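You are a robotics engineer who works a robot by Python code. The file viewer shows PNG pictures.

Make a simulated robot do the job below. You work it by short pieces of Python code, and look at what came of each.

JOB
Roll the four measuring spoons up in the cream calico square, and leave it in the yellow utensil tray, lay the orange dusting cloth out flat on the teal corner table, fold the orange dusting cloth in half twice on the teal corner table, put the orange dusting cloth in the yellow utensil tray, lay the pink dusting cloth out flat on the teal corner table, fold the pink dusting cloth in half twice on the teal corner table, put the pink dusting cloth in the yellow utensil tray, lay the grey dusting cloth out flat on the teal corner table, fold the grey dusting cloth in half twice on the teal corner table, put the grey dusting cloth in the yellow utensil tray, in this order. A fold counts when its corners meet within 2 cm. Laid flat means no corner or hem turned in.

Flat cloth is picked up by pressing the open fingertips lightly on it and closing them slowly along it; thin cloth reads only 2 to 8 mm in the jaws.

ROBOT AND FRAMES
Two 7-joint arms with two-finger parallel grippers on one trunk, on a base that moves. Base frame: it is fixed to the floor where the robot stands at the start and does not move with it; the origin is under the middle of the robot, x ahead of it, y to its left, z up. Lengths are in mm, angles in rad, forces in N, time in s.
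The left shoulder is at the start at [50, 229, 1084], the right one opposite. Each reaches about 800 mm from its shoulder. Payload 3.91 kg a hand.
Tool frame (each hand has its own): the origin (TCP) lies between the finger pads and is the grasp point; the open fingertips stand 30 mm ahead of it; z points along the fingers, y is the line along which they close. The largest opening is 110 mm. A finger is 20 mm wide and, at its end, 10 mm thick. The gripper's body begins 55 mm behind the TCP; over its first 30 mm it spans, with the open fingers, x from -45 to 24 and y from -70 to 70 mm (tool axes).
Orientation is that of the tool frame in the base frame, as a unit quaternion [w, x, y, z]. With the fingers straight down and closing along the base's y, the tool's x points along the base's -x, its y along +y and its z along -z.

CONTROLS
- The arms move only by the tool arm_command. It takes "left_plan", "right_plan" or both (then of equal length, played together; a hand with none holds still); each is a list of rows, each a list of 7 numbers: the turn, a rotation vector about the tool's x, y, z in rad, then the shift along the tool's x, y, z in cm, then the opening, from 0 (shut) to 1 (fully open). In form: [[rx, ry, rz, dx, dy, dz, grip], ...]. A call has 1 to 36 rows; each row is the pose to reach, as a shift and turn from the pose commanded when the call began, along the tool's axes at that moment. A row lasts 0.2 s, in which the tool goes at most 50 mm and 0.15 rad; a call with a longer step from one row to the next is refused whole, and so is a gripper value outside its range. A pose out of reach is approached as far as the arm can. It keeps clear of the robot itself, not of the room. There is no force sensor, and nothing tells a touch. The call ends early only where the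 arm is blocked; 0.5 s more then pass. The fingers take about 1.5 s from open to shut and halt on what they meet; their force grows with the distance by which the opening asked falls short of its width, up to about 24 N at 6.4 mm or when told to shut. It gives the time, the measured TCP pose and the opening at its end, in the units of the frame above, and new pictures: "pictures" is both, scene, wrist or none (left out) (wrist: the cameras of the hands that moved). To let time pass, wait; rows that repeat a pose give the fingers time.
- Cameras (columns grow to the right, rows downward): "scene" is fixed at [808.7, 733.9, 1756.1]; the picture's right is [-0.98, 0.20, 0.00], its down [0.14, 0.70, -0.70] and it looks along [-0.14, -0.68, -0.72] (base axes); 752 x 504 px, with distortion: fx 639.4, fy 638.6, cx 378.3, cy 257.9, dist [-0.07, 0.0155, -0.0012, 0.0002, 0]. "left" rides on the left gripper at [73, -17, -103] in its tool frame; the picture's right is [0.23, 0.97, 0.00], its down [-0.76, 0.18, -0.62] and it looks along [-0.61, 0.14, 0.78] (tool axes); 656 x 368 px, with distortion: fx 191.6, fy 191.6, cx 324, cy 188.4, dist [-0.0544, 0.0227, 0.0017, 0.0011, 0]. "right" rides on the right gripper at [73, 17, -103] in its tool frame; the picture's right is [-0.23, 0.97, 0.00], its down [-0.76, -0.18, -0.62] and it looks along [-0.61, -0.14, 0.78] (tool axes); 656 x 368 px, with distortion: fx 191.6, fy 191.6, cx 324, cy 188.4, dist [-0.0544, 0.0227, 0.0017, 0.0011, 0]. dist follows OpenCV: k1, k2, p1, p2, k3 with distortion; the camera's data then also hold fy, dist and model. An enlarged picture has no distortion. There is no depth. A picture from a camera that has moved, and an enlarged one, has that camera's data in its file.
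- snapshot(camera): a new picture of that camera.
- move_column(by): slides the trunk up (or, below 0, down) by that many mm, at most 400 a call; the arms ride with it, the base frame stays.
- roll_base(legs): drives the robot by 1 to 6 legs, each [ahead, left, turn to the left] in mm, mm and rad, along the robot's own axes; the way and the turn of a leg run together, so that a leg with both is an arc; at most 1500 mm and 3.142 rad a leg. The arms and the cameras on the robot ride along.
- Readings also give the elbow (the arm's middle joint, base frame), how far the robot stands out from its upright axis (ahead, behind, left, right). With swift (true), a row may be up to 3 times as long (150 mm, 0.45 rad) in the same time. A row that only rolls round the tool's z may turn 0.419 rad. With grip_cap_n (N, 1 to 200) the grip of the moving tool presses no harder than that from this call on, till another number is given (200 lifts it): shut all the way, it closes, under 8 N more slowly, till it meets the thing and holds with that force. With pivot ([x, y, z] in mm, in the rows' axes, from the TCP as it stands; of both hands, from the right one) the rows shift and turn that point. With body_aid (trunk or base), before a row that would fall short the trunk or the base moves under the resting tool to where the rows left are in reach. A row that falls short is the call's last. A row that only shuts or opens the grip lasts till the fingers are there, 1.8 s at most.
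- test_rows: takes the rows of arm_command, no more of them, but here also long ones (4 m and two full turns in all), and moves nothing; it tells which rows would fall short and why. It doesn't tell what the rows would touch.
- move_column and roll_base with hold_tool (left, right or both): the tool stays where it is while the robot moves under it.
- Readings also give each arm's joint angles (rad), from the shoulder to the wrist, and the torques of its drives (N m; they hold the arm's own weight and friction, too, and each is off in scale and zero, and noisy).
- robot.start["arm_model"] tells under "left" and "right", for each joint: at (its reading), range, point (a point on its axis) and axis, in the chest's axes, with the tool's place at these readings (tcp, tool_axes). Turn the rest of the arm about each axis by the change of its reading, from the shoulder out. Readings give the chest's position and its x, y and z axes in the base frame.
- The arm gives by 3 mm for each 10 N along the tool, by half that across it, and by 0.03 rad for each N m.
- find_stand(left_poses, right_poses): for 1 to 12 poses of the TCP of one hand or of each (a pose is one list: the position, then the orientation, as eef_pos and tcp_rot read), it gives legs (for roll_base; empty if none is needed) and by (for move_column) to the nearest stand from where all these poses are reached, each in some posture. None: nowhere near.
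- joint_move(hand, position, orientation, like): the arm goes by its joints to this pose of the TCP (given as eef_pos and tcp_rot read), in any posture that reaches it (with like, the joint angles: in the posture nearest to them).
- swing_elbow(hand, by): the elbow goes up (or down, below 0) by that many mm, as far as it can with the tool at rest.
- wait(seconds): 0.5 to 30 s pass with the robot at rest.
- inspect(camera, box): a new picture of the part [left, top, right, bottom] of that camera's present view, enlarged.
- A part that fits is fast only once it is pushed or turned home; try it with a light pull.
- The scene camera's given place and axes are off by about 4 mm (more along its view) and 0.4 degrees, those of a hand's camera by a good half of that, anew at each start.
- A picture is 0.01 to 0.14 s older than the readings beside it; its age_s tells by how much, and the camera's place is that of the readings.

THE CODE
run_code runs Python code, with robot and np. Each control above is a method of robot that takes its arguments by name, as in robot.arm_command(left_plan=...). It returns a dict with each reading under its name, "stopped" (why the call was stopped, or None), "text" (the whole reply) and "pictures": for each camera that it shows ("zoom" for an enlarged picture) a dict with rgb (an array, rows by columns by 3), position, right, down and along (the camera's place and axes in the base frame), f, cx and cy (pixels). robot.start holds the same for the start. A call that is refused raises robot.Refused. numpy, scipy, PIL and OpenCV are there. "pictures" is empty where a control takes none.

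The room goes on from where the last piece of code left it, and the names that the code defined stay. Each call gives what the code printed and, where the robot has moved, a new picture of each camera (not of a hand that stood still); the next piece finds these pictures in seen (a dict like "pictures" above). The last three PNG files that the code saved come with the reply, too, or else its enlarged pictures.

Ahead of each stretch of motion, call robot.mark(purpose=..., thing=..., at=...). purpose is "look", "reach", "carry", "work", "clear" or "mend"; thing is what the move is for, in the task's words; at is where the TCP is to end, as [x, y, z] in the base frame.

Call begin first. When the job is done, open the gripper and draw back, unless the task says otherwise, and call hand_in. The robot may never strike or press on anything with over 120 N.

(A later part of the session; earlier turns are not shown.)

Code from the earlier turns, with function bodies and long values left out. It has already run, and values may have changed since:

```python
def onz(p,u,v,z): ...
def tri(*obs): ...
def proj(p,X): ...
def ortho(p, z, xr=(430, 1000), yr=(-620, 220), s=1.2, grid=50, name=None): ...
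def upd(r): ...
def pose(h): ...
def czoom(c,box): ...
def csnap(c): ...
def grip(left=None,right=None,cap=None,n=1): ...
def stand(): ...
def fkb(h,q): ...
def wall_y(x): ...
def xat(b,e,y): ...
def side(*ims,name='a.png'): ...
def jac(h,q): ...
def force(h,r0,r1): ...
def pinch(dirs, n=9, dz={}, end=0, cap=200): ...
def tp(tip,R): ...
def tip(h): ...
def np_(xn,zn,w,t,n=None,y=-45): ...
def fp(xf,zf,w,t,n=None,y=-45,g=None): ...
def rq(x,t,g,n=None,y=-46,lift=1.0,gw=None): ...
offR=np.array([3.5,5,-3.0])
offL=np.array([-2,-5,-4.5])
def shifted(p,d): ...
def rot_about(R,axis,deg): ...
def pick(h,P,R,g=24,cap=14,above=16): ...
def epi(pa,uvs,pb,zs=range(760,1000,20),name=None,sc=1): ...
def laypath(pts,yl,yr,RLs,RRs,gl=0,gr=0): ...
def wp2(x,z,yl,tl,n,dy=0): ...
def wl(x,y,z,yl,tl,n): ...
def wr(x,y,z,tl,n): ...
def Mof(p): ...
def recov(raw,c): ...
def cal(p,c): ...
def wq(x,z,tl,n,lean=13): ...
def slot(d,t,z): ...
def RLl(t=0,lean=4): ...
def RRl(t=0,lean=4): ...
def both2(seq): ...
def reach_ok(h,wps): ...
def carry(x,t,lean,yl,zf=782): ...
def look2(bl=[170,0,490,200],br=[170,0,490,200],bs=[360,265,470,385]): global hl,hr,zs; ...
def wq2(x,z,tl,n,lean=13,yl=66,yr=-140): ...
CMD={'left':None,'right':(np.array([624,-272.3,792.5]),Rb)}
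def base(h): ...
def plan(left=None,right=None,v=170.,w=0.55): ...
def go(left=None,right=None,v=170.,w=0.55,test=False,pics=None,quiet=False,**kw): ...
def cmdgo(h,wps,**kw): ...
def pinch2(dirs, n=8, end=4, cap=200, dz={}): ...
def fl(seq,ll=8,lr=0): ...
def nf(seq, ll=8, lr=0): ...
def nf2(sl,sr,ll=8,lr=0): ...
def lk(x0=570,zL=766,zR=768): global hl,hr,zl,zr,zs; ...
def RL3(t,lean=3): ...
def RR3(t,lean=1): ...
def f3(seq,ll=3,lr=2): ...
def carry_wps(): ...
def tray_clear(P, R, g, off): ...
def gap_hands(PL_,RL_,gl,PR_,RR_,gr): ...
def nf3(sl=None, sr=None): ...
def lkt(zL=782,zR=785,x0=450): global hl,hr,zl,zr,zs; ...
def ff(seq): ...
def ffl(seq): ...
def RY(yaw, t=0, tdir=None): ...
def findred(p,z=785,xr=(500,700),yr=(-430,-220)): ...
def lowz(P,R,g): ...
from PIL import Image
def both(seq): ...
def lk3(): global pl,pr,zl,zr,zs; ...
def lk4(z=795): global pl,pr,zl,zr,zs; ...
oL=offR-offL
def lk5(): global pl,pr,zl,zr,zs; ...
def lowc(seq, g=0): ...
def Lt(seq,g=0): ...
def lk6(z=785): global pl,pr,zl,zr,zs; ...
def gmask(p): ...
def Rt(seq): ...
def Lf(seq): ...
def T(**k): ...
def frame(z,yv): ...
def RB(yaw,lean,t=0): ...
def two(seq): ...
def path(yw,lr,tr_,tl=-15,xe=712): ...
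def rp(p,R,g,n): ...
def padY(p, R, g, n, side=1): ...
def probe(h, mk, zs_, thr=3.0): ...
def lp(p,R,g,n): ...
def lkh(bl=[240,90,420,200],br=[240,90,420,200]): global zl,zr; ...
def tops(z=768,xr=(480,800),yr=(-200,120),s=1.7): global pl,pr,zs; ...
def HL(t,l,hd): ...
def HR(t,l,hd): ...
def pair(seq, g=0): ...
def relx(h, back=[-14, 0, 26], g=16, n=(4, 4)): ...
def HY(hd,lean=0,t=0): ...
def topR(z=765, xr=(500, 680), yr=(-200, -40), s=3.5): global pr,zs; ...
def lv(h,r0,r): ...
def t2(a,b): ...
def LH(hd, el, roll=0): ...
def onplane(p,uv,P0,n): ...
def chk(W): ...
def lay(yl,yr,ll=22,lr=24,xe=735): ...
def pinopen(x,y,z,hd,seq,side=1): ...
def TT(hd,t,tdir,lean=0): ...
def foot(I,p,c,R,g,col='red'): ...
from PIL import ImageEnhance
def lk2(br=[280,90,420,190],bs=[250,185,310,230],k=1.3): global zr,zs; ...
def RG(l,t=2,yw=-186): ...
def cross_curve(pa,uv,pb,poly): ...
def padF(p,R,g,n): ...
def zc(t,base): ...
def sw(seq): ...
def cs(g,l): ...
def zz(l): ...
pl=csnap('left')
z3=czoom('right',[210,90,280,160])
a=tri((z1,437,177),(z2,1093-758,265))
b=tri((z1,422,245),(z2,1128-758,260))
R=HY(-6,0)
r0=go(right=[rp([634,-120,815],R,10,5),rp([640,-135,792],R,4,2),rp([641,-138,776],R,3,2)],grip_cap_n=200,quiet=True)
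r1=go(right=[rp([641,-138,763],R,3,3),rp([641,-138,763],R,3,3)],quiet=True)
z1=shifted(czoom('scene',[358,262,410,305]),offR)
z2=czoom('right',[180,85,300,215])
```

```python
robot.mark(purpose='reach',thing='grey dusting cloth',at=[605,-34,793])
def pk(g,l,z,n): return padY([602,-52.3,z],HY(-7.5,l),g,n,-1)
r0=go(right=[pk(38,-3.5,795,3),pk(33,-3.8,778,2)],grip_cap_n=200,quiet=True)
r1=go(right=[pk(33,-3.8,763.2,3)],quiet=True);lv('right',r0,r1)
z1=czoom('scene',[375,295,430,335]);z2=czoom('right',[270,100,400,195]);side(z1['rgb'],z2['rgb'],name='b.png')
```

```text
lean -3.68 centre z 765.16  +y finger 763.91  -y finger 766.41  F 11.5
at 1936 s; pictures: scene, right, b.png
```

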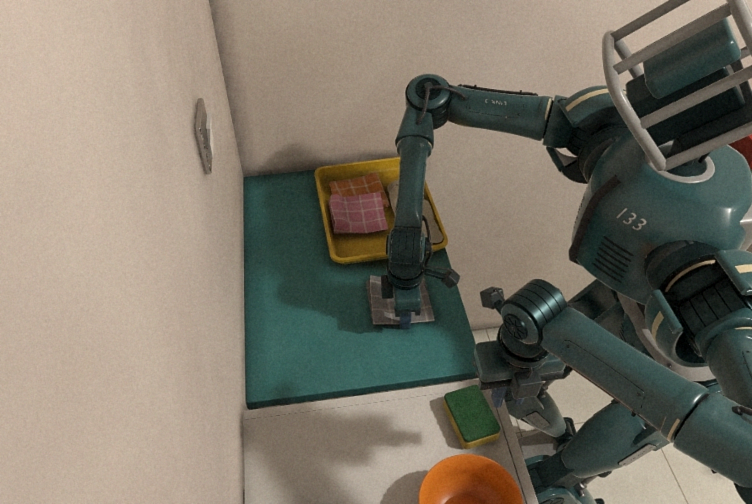

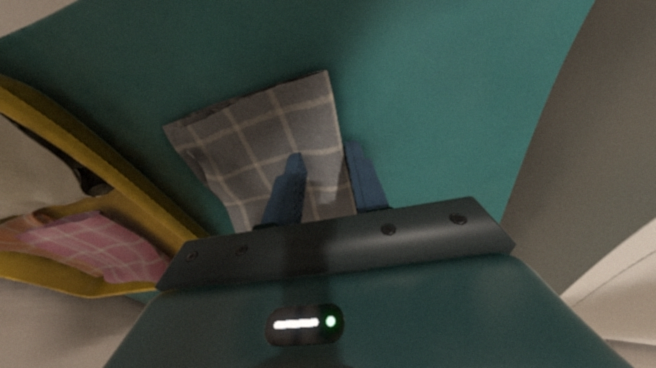

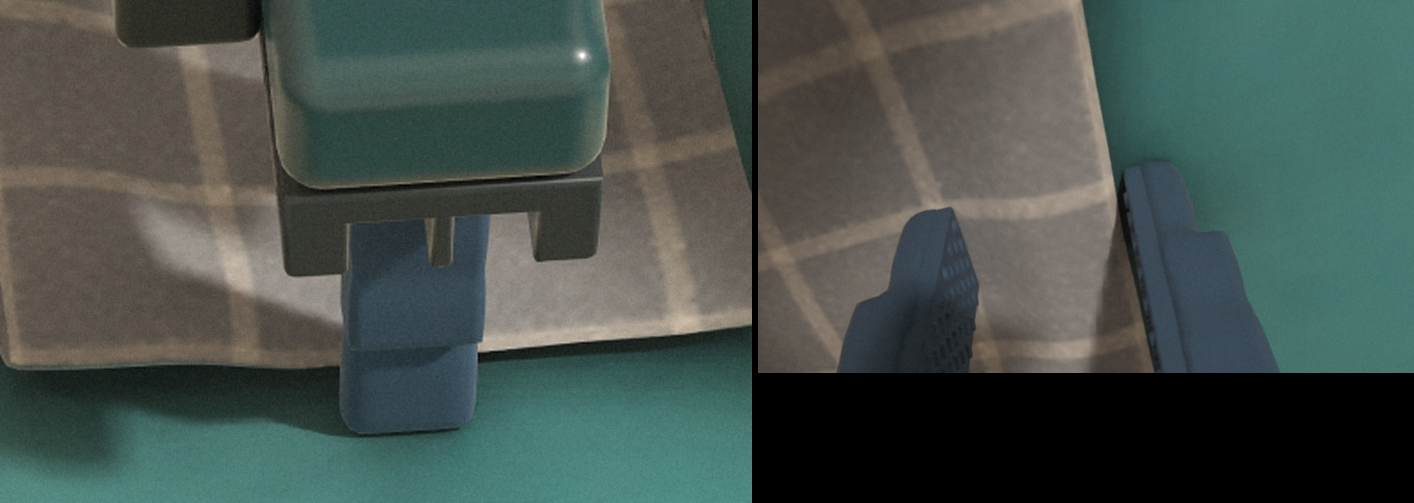

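```python
r1=go(right=[pk(24,-4.5,763.2,4),pk(16,-5.4,763.2,4)],quiet=True,grip_cap_n=200);lv('right',r0,r1)
z1=czoom('scene',[360,275,440,340]);z2=czoom('right',[230,70,400,195]);side(z1['rgb'],z2['rgb'],name='b.png')
```

```text
lean -5.51 centre z 765.54  +y finger 764.33  -y finger 766.74  F 11.2
at 1938 s; pictures: scene, right, b.png
```

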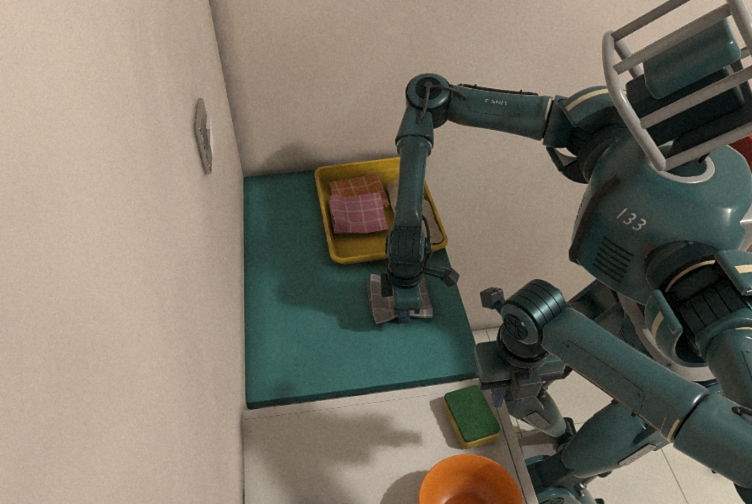

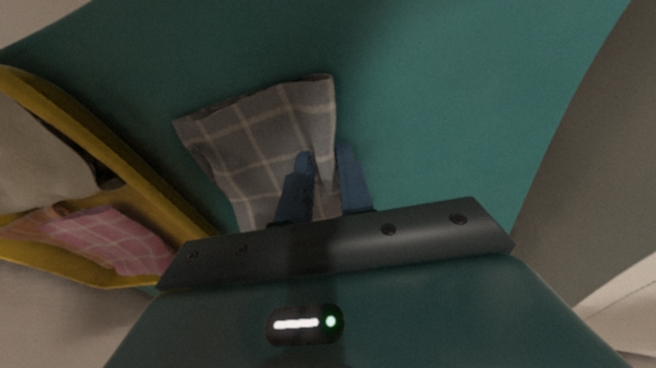

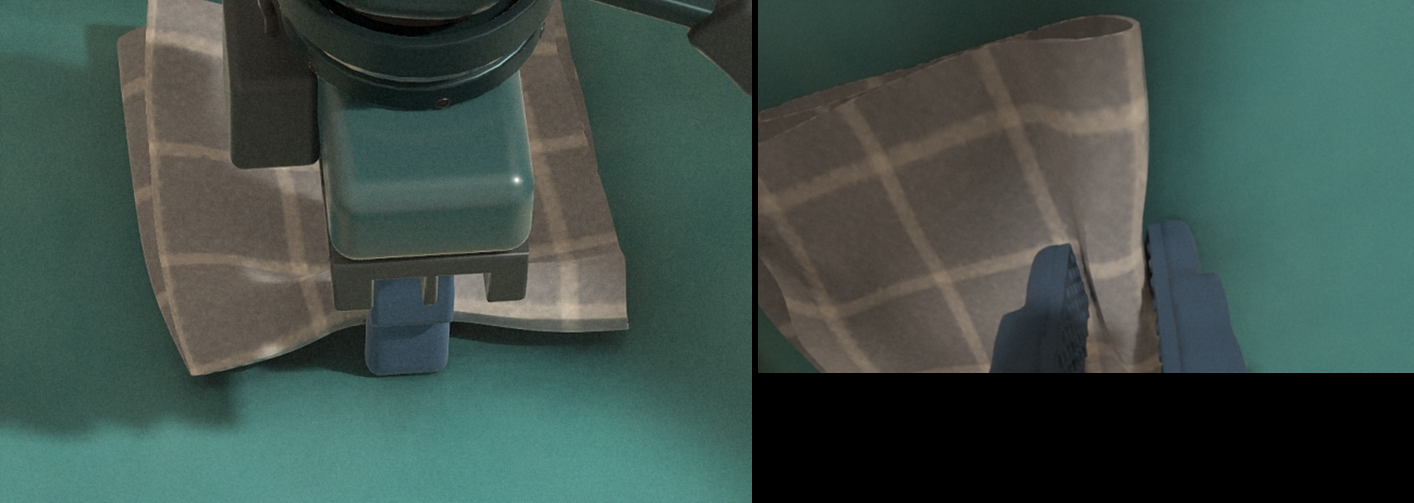

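```python
r1=go(right=[pk(9.5,-6,763.5,3)],quiet=True,grip_cap_n=200)
r=pinch2({'right':[0,-0.3,0]},n=2,end=0,cap=10)
robot.mark(purpose='carry',thing='grey dusting cloth',at=[632,-232,808])
r=go(right=[rp([602,-52,797],HY(-7.5,-7),0,4)],grip_cap_n=10)
z1=czoom('scene',[355,255,445,335]);z2=czoom('right',[200,60,400,195]);side(z1['rgb'],z2['rgb'],name='b.png')
ts=shifted(czoom('scene',[305,150,455,275]),offR);ortho(ts,772,(450,740),(-520,-170),2.4,grid=20).save('a.png')
```

```text
t 1939.7 stopped: None
  right [604.0, -44.6, 795.6] z [-0.01 -0.1  -0.99] x [-0.99  0.13 -0.  ] w 12.2 elb [ 503. -283. 1100.] q [ 1.65  0.48 -2.    1.79 -1.61  1.27 -1.74]
t 1940.9 stopped: None
  right [603.1, -47.2, 827.4] z [-0.02 -0.12 -0.99] x [-0.99  0.13  0.  ] w 12.0 elb [ 500. -286. 1121.] q [ 1.73  0.49 -1.98  1.82 -1.54  1.32 -1.75]
at 1941 s; pictures: scene, right, b.png, a.png
```

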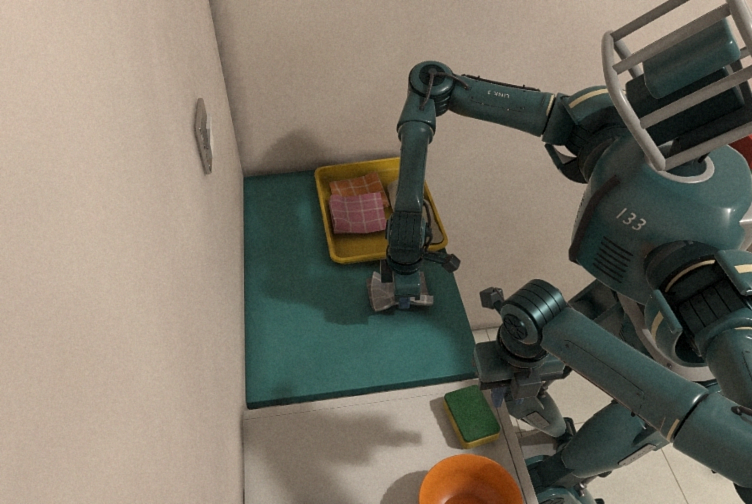

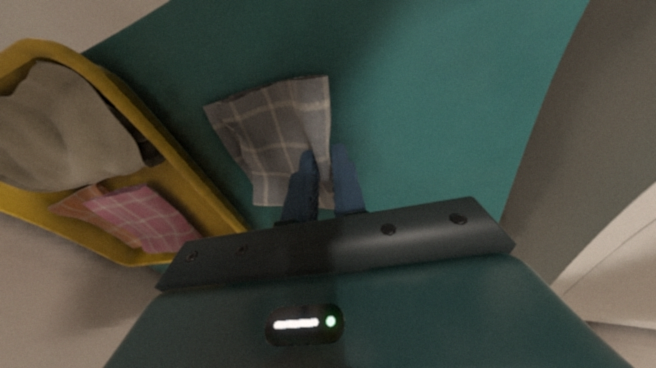

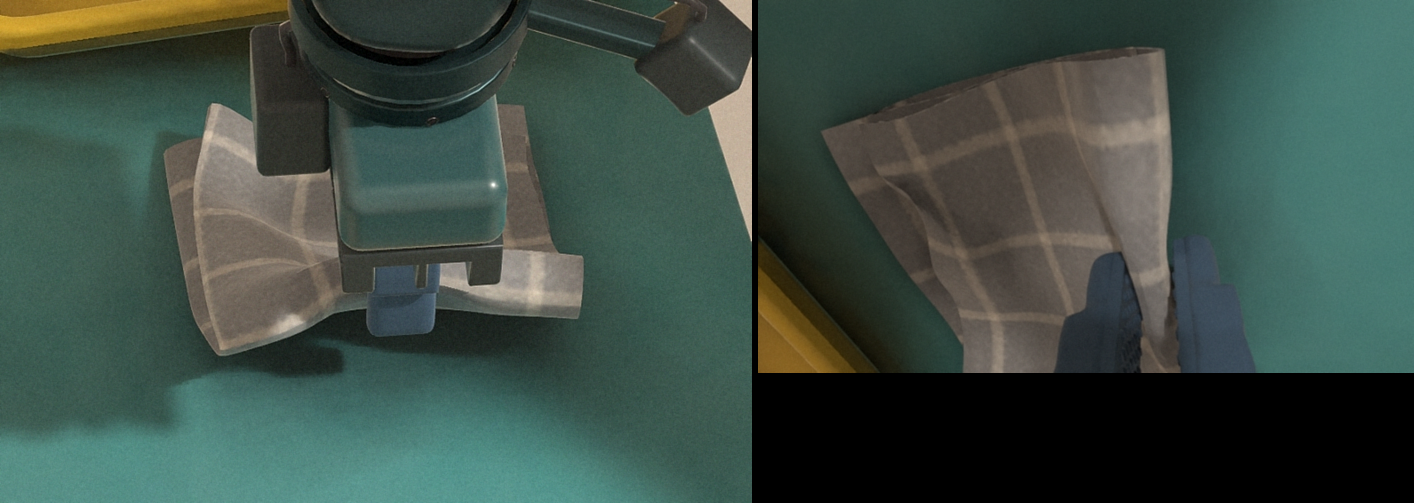

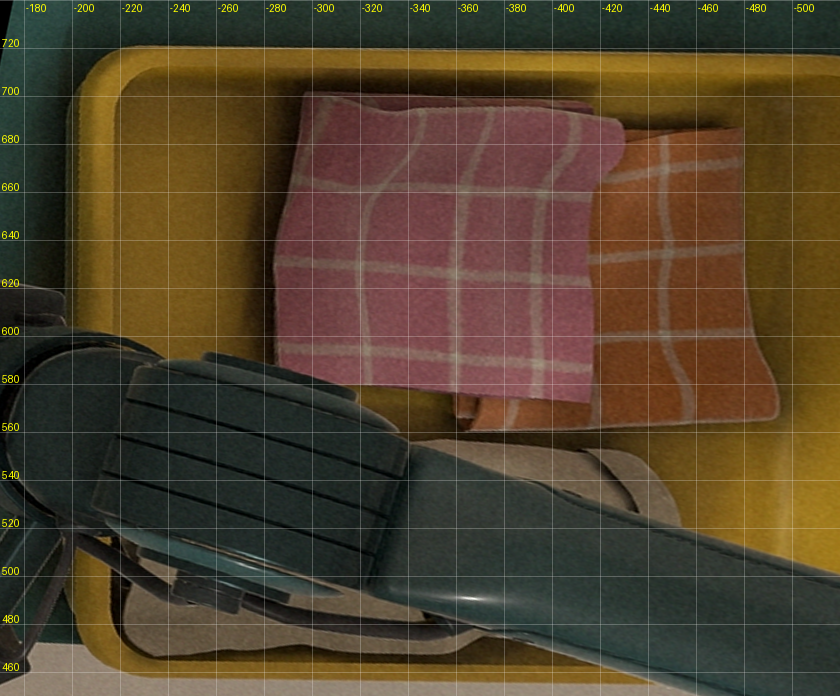

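```python
W=[rp([605,-64,850],HY(-6,-12),0,4),rp([612,-100,908],HY(-4,-18),0,4),rp([626,-205,922],HY(-2,-23),0,5),rp([634,-285,895],HY(-0.5,-26),0,5)]
if go(right=W,test=True):
    r=go(right=W,grip_cap_n=10);robot.wait(seconds=0.8)
    z3=shifted(czoom('scene',[310,160,420,265]),offR);zb=czoom('right',[200,40,420,200]);side(z3['rgb'],zb['rgb'],name='b.png')
```

```text
right rows 18 min tip z 804 body z 880 max x 680 y -311..40
every row is in reach
t 1944.9 stopped: None
  right [634.6, -271.1, 922.0] z [-0.01 -0.44 -0.9 ] x [-1.    0.01  0.  ] w 11.7 elb [ 414. -379. 1163.] q [ 1.99  0.87 -2.11  1.79 -1.66  1.65 -2.33]
at 1946 s; pictures: scene, right, b.png
```

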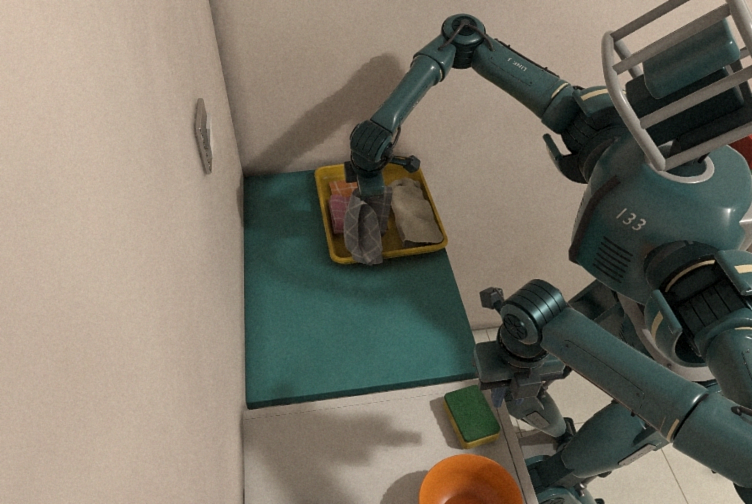

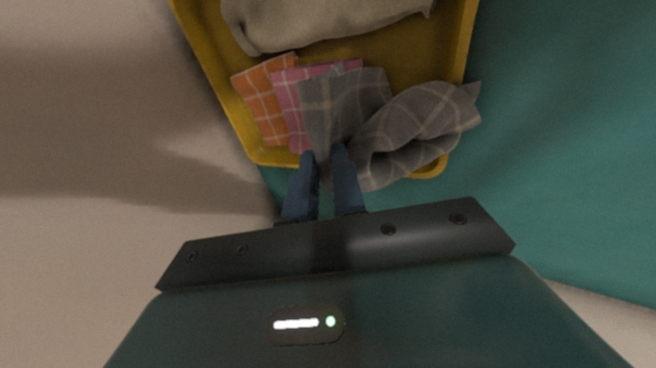

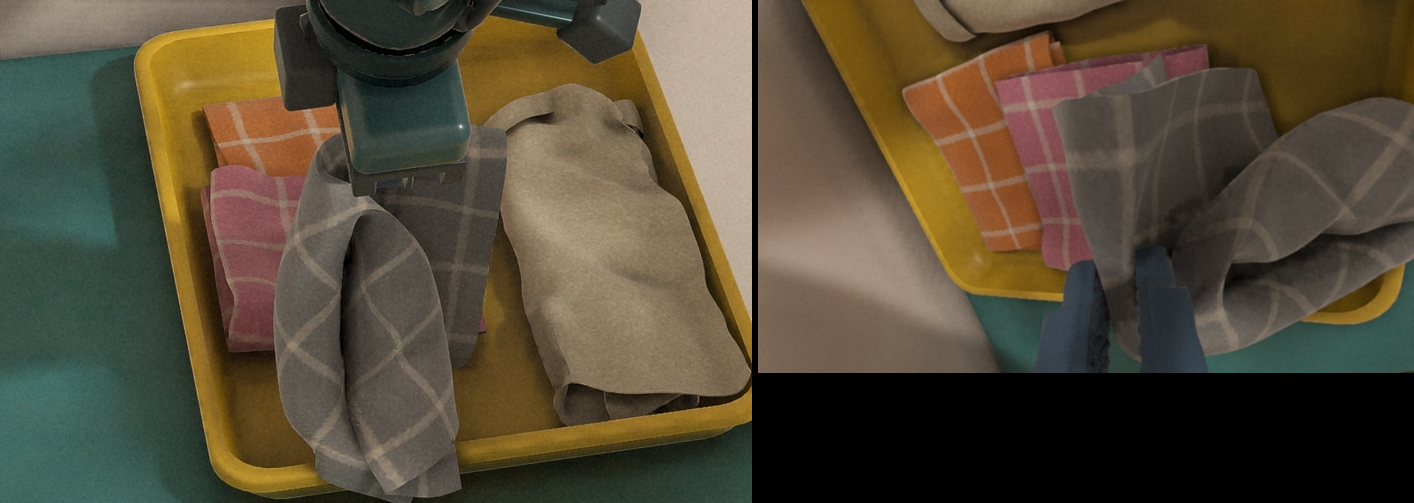

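```python
za=shifted(czoom('scene',[335,180,405,275]),offR);zb=czoom('right',[280,55,490,205]);
side(ImageEnhance.Brightness(Image.fromarray(za['rgb'])).enhance(1.4),ImageEnhance.Brightness(Image.fromarray(zb['rgb'])).enhance(1.4),name='a.png')
zc_=czoom('right',[290,110,390,205]);zd=czoom('right',[400,65,490,150]);side(ImageEnhance.Brightness(Image.fromarray(zc_['rgb'])).enhance(1.6),ImageEnhance.Brightness(Image.fromarray(zd['rgb'])).enhance(1.6),name='b.png')
```

```text
at 1946 s; pictures: a.png, b.png
```

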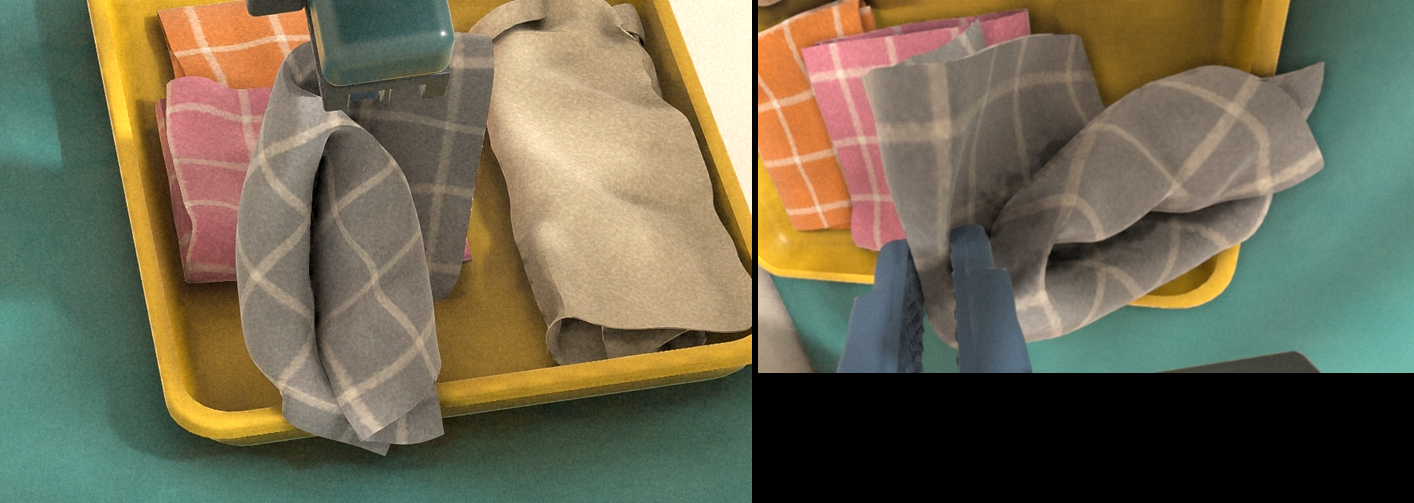

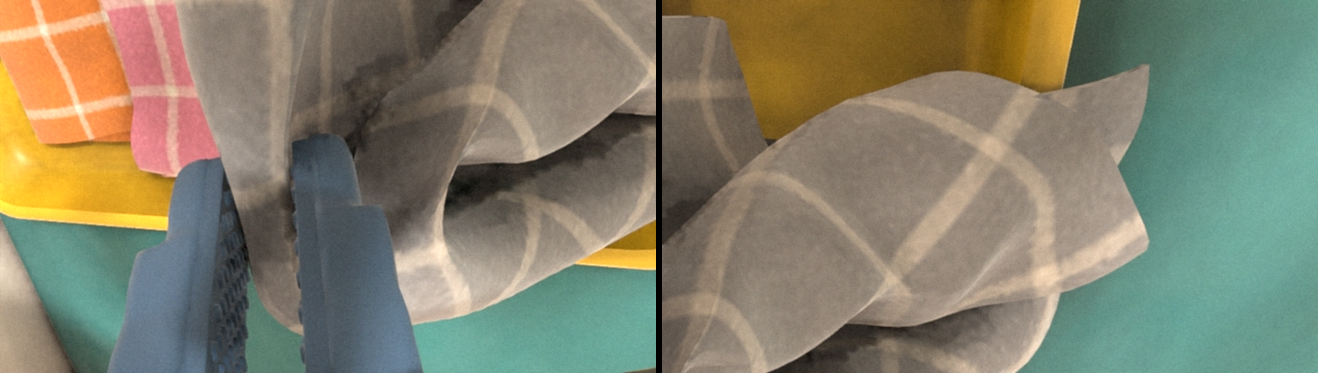

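```python
A_={'a':(388,455),'b':(443,435),'c':(365,441),'d':(438,390),'e':(493,37),'f':(462,290)}
B_={'p':(565,167),'q':(566,62),'r':(108,68),'s':(322,35),'t':(218,22),'u':(512,205)}
for k,a in A_.items():
    for j,b in B_.items():
        X,e=tri((za,*a),(zb,*b))
        if e[0]<4 and 760<X[2]<930: print(k,j,X.round(),e[0])
print(tip('right'))
print('crossing',tri((za,373,275),(zb,1180-758,187)),tri((za,345,395),(zb,1268-758,180)))
```

```text
b q [ 617. -178.  782.] 0.6
c p [ 650. -171.  793.] 1.3
d q [ 615. -182.  802.] 2.6
e r [ 574. -292.  890.] 2.6
f q [ 603. -188.  848.] 3.1
f s [ 593. -261.  781.] 2.2
[ 634.44280795 -284.19298231  895.0083512 ]
crossing (array([ 636.59963574, -217.36200095,  837.37750895]), [0.5, 0.5]) (array([ 652.90070809, -189.30176278,  800.4233377 ]), [0.6, 0.6])
at 1946 s; pictures: none, as the robot has not moved
```

```python
robot.mark(purpose='mend',thing='grey dusting cloth',at=[660,-60,1150])
WR=[rp([636,-262,950],HY(-0.5,-20),0,4),rp([648,-165,1060],HY(0,-8),0,7),rp([660,-60,1120],HY(0,0),0,7)]
WL=[lp([575,245,975],RLl(5,32),30,8),lp([635,175,945],RLl(5,68),40,10)]
W=dict(left=WL,right=WR);chk(W)
if go(**W,test=True):
    r=go(**W,grip_cap_n=10);robot.wait(seconds=1.5)
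    zl=czoom('left',[220,0,440,140]);zs=czoom('scene',[310,140,430,310]);side(zl['rgb'],zs['rgb'],name='b.png')
    zr=czoom('right',[250,70,410,200]);ImageEnhance.Brightness(Image.fromarray(zr['rgb'])).enhance(1.3).save('c.png')
```

```text
tip distance 301..594, least gap 278
left rows 18 min tip z 933 body z 929 max x 712 y 170..372
right rows 18 min tip z 899 body z 951 max x 705 y -310..10
every row is in reach
t 1950.3 stopped: None
  left [635.6, 202.9, 956.4] z [-0.02 -0.93 -0.38] x [-0.1  -0.37  0.92] w 39.8 elb [ 417.  570. 1096.] q [ 1.67  1.08 -1.88  1.82 -0.33  0.79 -1.6 ]
  right [661.1, -59.2, 1150.1] z [ 0.  0. -1.] x [-1.  0.  0.] w 12.2 elb [ 457. -263. 1255.] q [ 2.2   0.42 -1.74  1.29 -1.04  1.83 -2.3 ]
at 1953 s; pictures: scene, right, left, b.png, c.png
```

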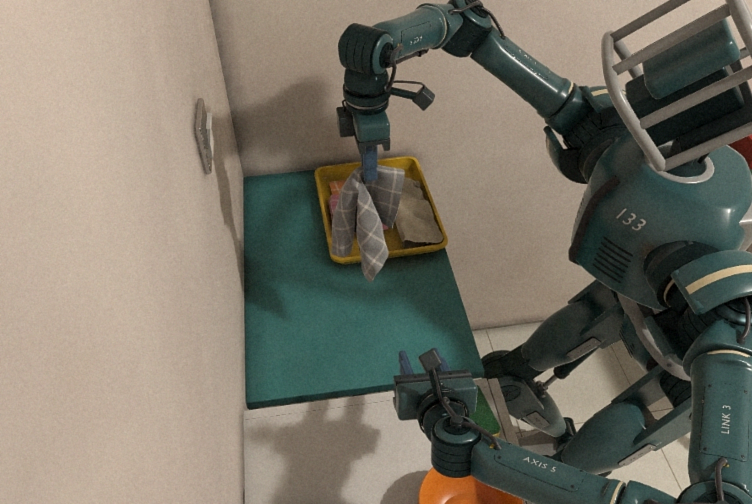

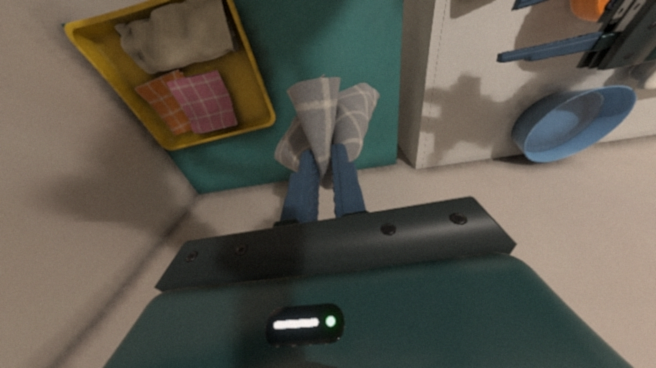

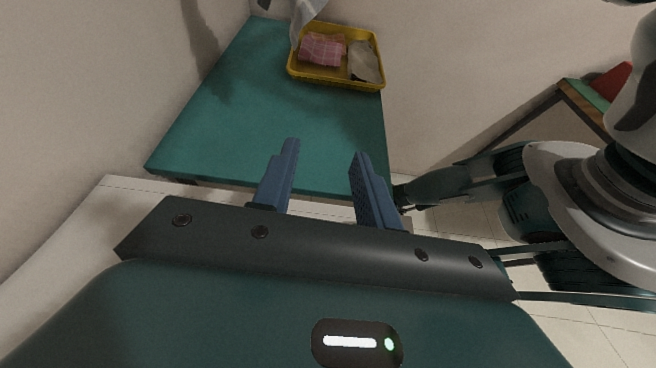

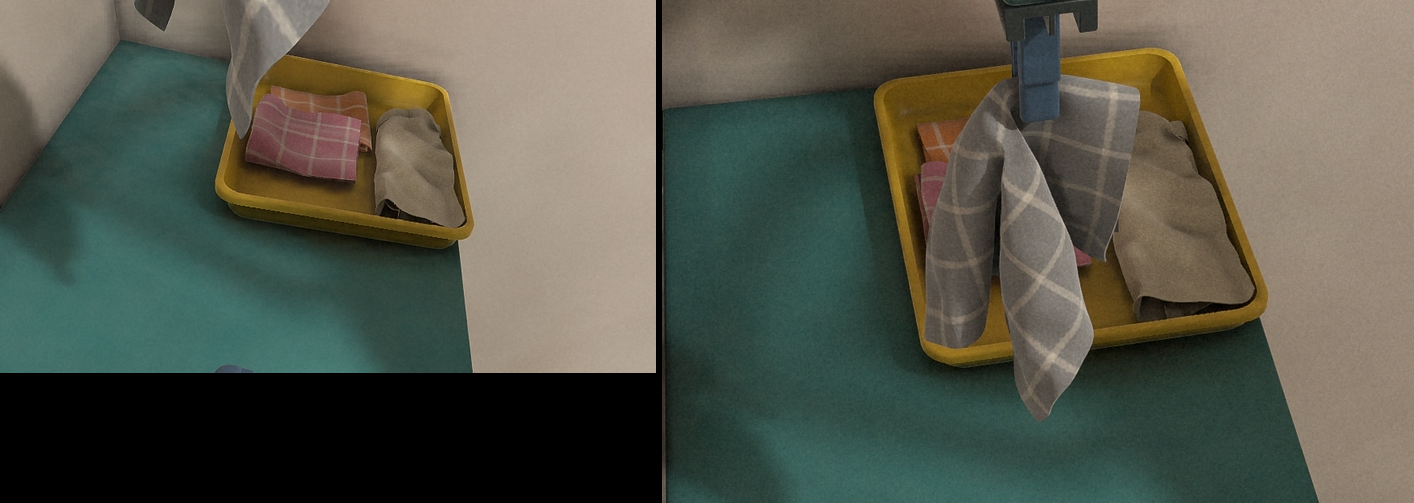

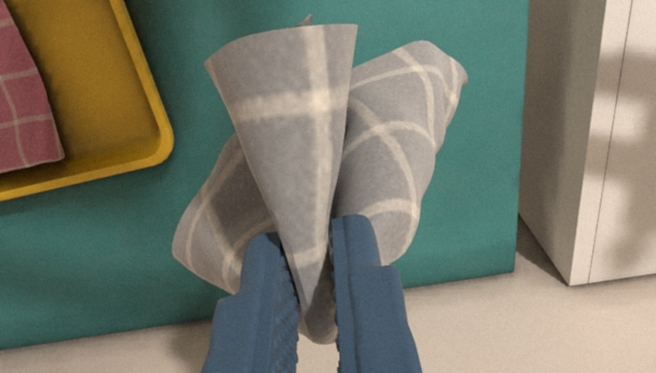

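```python
zl=czoom('left',[270,0,345,62]);zs=shifted(czoom('scene',[348,225,398,288]),offL);side(zl['rgb'],zs['rgb'],name='b.png')
zr=czoom('right',[335,70,395,130]);ImageEnhance.Brightness(Image.fromarray(zr['rgb'])).enhance(1.3).save('c.png')
```

```text
at 1953 s; pictures: b.png, c.png
```

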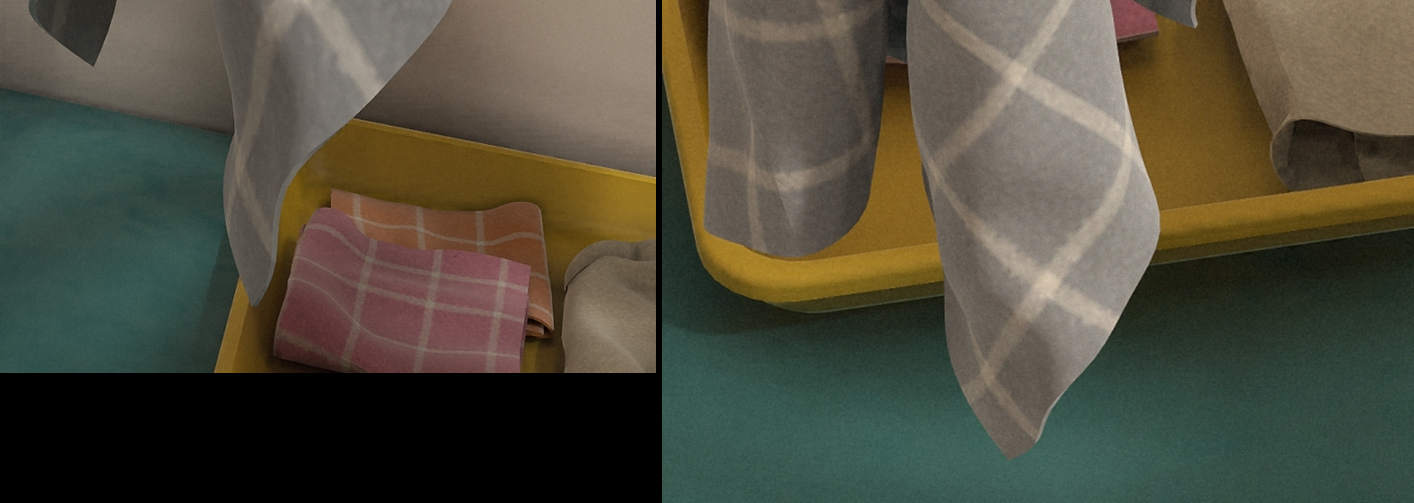

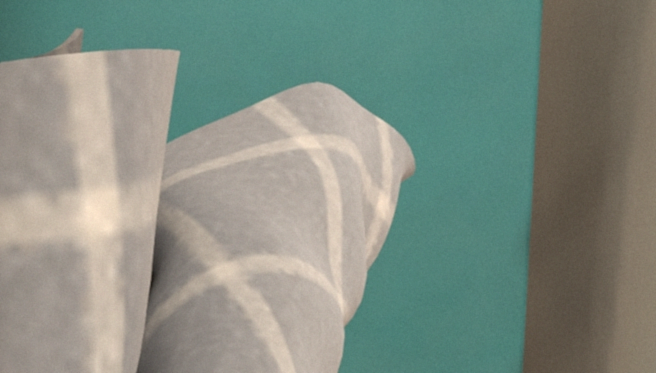

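```python
pts={'tip':((255,306),(349,460)),'x11':((239,170),(323,380)),'eR1':((270,258),(371,440)),'eL1':((226,212),(308,400)),'eR2':((380,88),(446,325)),'x21':((288,2),(385,287)),'eRm':((290,180),(392,395)),'far lobe tip':((94,66),(100,255))}
PP={}
for k,(a,b) in pts.items():
    X,e=tri((zl,*a),(zs,*b));PP[k]=X;print(k,X.round(1),e[0])
M=np.array([PP[k] for k in('tip','x11','eR1','eL1','eRm')]);u_,s_,v_=np.linalg.svd(M-M.mean(0));print('normal',v_[2].round(2),s_.round(1))
M=np.array([PP[k] for k in('tip','x11','eR1','eL1','eRm','eR2','x21')]);u_,s_,v_=np.linalg.svd(M-M.mean(0));print('normal wide',v_[2].round(2),s_.round(1))
rr=shifted(zr,-oL);print({k:proj(rr,v)[0].round() for k,v in PP.items()})
```

```text
tip [674.2   1.5 934.9] 0.3
x11 [678.3  -2.9 956.9] 0.2
eR1 [670.4   7.7 947.2] 0.2
eL1 [681.3  -5.6 948.3] 0.1
eR2 [651.9   3.7 975.6] 1.2
x21 [6.669e+02 4.000e-01 9.850e+02] 1.7
eRm [666.3   9.1 961.7] 0.5
far lobe tip [717.7 -55.8 950.9] 0.8
normal [-0.74 -0.67 -0.03] [21.6 16.2  1.4]
normal wide [-0.52 -0.84 -0.17] [45.5 19.8  8.3]
{'tip': array([371., 202.]), 'x11': array([372., 247.]), 'eR1': array([405., 194.]), 'eL1': array([355., 252.]), 'eR2': array([409., 144.]), 'x21': array([408., 229.]), 'eRm': array([423., 190.]), 'far lobe tip': array([187., 429.])}
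at 1953 s; pictures: none, as the robot has not moved
```

```python
dz=115
Kc=PP['tip']+[0,0,dz]
RL=LH(-48,-27);print(RL.round(2))
def Lg(K,x,z,g,n,y=0): return (K-RL@np.array([x,y,z]),RL,g,n)
WL=[Lg(Kc,-18,105,40,14)]
for lean in(0,8,15):
    WR=[rp([660,-60,1120+dz],HY(0,lean),0,14)]
    ok=T(right=WR);print(lean,ok)
    if ok: break
print(T(left=WL+[Lg(Kc,-14,12,30,5)]));W=dict(left=WL,right=WR);chk(W);go(**W,test=True)
```

```text
[[-0.3  -0.74  0.6 ]
 [ 0.34 -0.67 -0.66]
 [ 0.89 -0.    0.45]]
0 True
True
tip distance 240..298, least gap 222
left rows 14 min tip z 936 body z 918 max x 708 y 34..338
right rows 14 min tip z 1124 body z 1209 max x 705 y -130..10
every row is in reach
at 1953 s; pictures: scene
```

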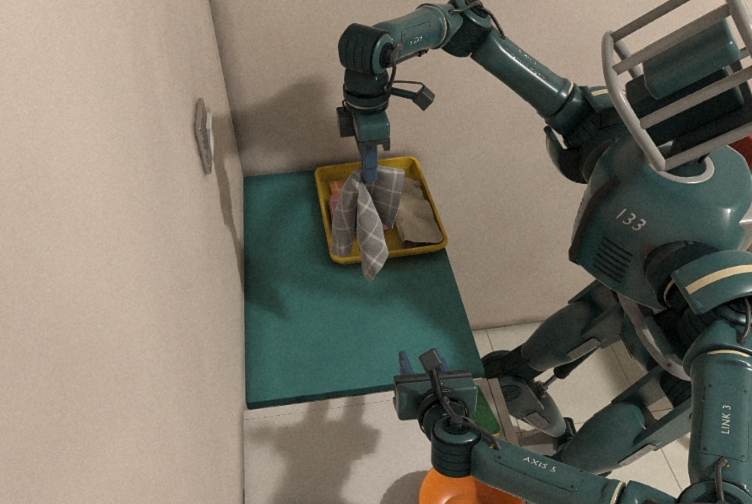

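```python
sc=csnap('scene')
for z in(860,890): print('bowl rim',[onz(sc,*uv,z).round() for uv in[(470,455),(420,490),(523,495)]])
m=robot.start['arm_model']['left'];
print({k:(v if k in('tcp',) else None) for k,v in m.items()} if isinstance(m,dict) else type(m))
try:
    J=m['joints'] if 'joints' in m else None
    print([np.round(np.linalg.norm(np.array(j['point'])-np.array(m['tcp']))) for j in J])
except Exception as e: print(e,m.keys())
for dz in(140,160):
    print(dz,[T(right=[rp([x,-60,1120+dz],HY(0,l),0,14)]) for x,l in((660,0),(660,10),(640,0))])
```

```text
bowl rim [array([582., 313., 860.]), array([670., 352., 860.]), array([525., 391., 860.])]
bowl rim [array([590., 328., 890.]), array([675., 365., 890.]), array([535., 402., 890.])]
{'at': None, 'range': None, 'point': None, 'axis': None, 'slides': None, 'tcp': [415.3, -2.1, 1.6], 'tool_axes': None}
'NoneType' object is not iterable dict_keys(['at', 'range', 'point', 'axis', 'slides', 'tcp', 'tool_axes'])
140 [True, True, True]
160 [False, False, False]
at 1953 s; pictures: scene
```

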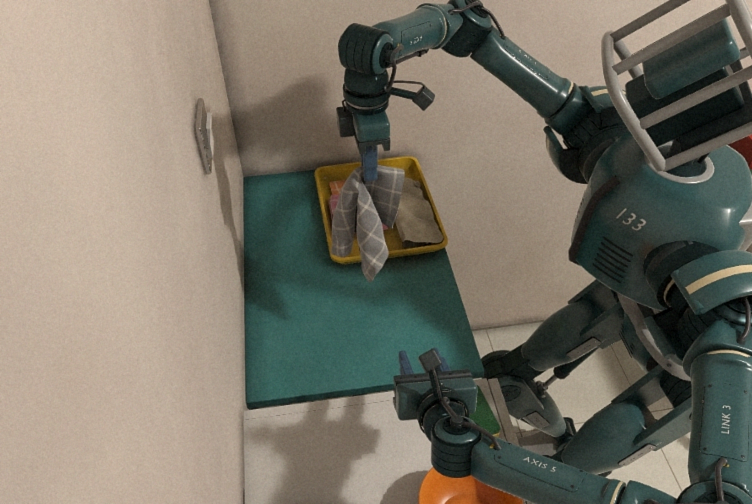

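```python
dz=135;Kc=PP['tip']+[0,0,dz]
W=dict(left=[Lg(Kc,-14,90,42,14)],right=[rp([660,-60,1120+dz],HY(0,0),0,14)])
robot.mark(purpose='reach',thing='grey dusting cloth',at=[float(v) for v in Lg(Kc,-14,12,30,5)[0]])
if T(**W):
    r=go(**W,grip_cap_n=10);robot.wait(seconds=1.5)
    zl=czoom('left',[260,50,400,180]);zs=shifted(czoom('scene',[330,170,400,260]),offL);side(zl['rgb'],zs['rgb'],name='b.png')
```

```text
t 1956.2 stopped: None
  left [616.6, 66.4, 1041.3] z [ 0.6  -0.66  0.45] x [-0.3   0.33  0.89] w 41.9 elb [343. 397. 803.] q [ 0.27  0.33 -0.65  2.2  -0.14 -0.16 -2.54]
  right [660.7, -59.9, 1284.7] z [-0. -0. -1.] x [-1. -0.  0.] w 12.2 elb [ 414. -154. 1332.] q [ 2.53  0.05 -2.35  0.65 -0.5   2.01 -2.74]
at 1958 s; pictures: scene, right, left, b.png
```

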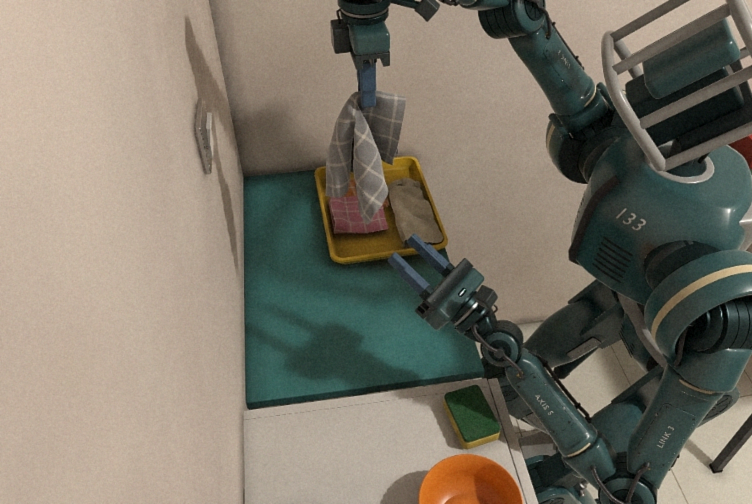

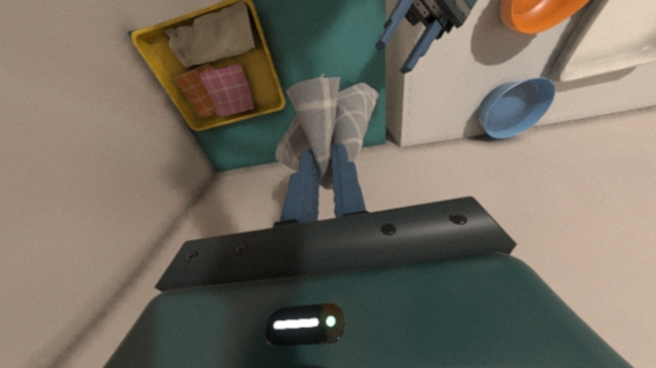

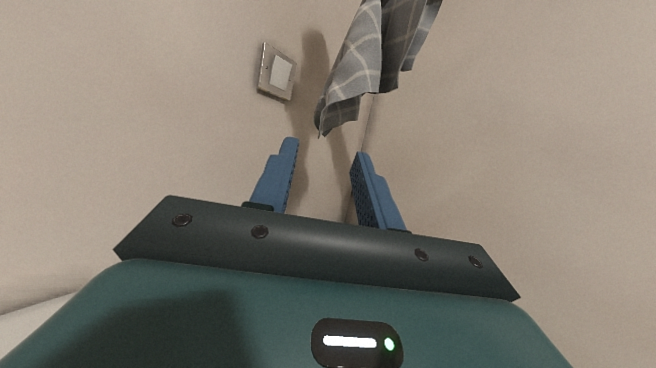

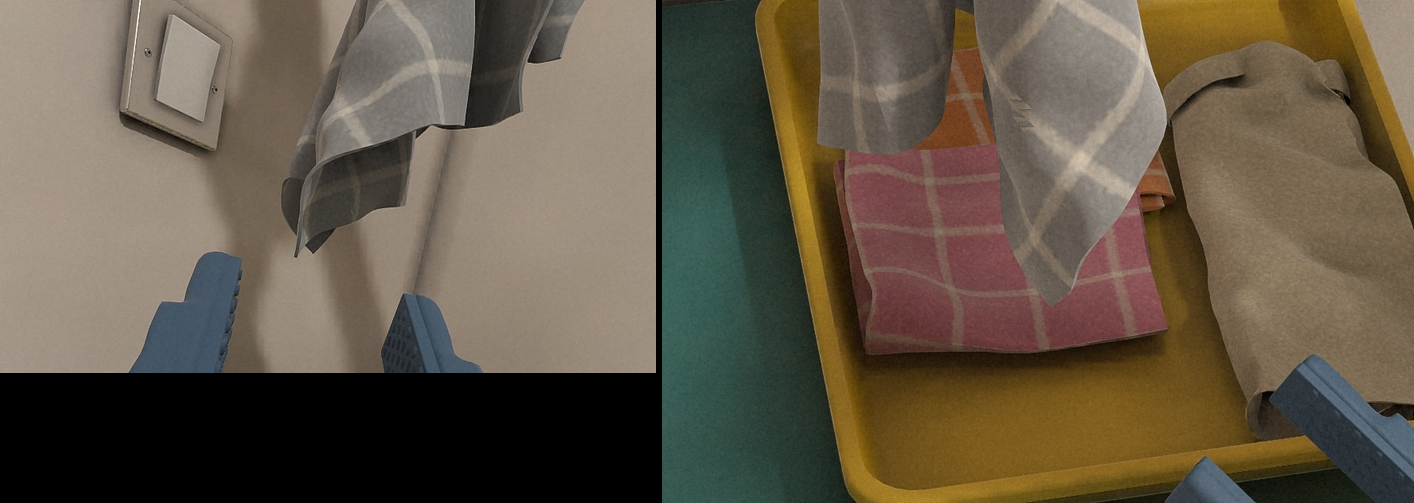

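```python
P,R=pose('left')
k=tri((zl,297,257),(zs,390,305));print(k,((k[0]-P)@R).round(1),Kc)
for n_,a,b in[('eR1',(302,182),(412,285)),('eR2',(362,148),(472,192))]:
    x=tri((zl,*a),(zs,*b));print(n_,((x[0]-P)@R).round(1),x[1])
# scene offset for this posture from the near fingertip
print('finger in scene',proj(zs,[P+30*R[:,2]+10*R[:,0]+s*21*R[:,1] for s in(-1,1)]).round())
```

```text
(array([6.75585000e+02, 2.01380650e-01, 1.07004399e+03]), [0.2, 0.2]) [-14.2   0.5  92.1] [ 674.16058841    1.54736215 1069.92127065]
eR1 [12.9 -5.9 89.4] [2.2, 2.2]
eR2 [29.3 14.7 94.6] [1.2, 1.2]
finger in scene [[537. 464.]
 [624. 378.]]
at 1958 s; pictures: none, as the robot has not moved
```

```python
P,R=CMD['left']
W=[(P+R@np.array([-0.5,-1,45.]),R,38,4),(P+R@np.array([-0.5,-1,82.]),R,34,4)]
if go(left=W,test=True):
    r=go(left=W,grip_cap_n=200)
    zl=czoom('left',[270,90,400,195]);zs=shifted(czoom('scene',[340,185,400,250]),offL);side(zl['rgb'],zs['rgb'],name='b.png')
```

```text
left rows 8 min tip z 1049 body z 946 max x 707 y -29..205
every row is in reach
t 1960.1 stopped: None
  left [666.3, 12.1, 1077.8] z [ 0.59 -0.67  0.45] x [-0.3   0.34  0.89] w 34.5 elb [411. 344. 825.] q [ 0.52  0.17 -0.71  1.99 -0.14 -0.22 -2.52]
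at 1960 s; pictures: scene, left, b.png
```

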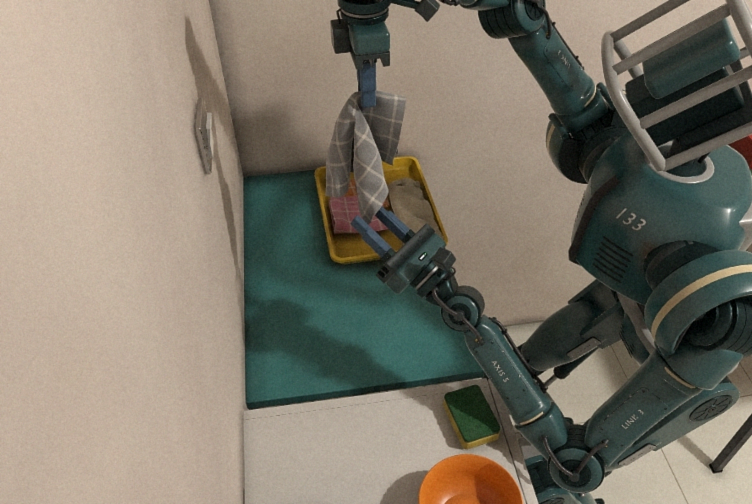

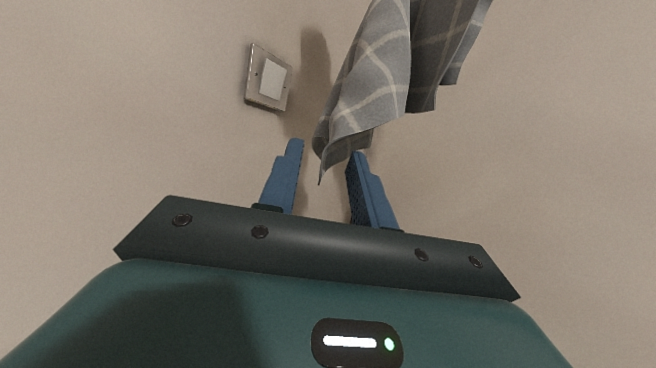

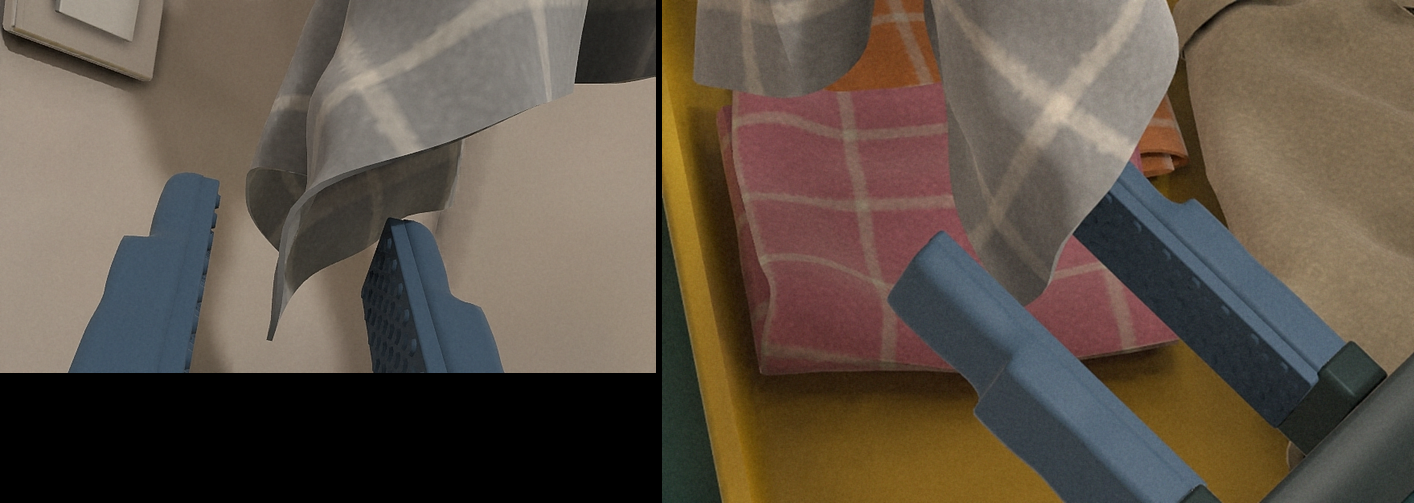

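```python
P,R=CMD['left']
r=go(left=[(P+R@np.array([0,0,1.]),R,5,5)],grip_cap_n=200,quiet=True)
r=pinch2({'left':[0,0,0]},n=2,end=0,cap=8)
zl=czoom('left',[280,110,390,200]);ze=czoom('scene',[470,370,640,504]);side(zl['rgb'],ze['rgb'],name='b.png')
sc=csnap('scene');print([onz(sc,*uv,805).round() for uv in[(497,379),(515,440),(533,500)]],r['left_elbow'])
```

```text
t 1962.4 stopped: None
  left [666.4, 11.8, 1078.2] z [ 0.59 -0.67  0.45] x [-0.3   0.34  0.89] w 2.1 elb [411. 343. 825.] q [ 0.52  0.17 -0.71  1.99 -0.14 -0.23 -2.52]
[array([479., 158., 805.]), array([488., 278., 805.]), array([496., 381., 805.])] [411.0, 343.1, 825.0]
at 1962 s; pictures: scene, left, b.png
```

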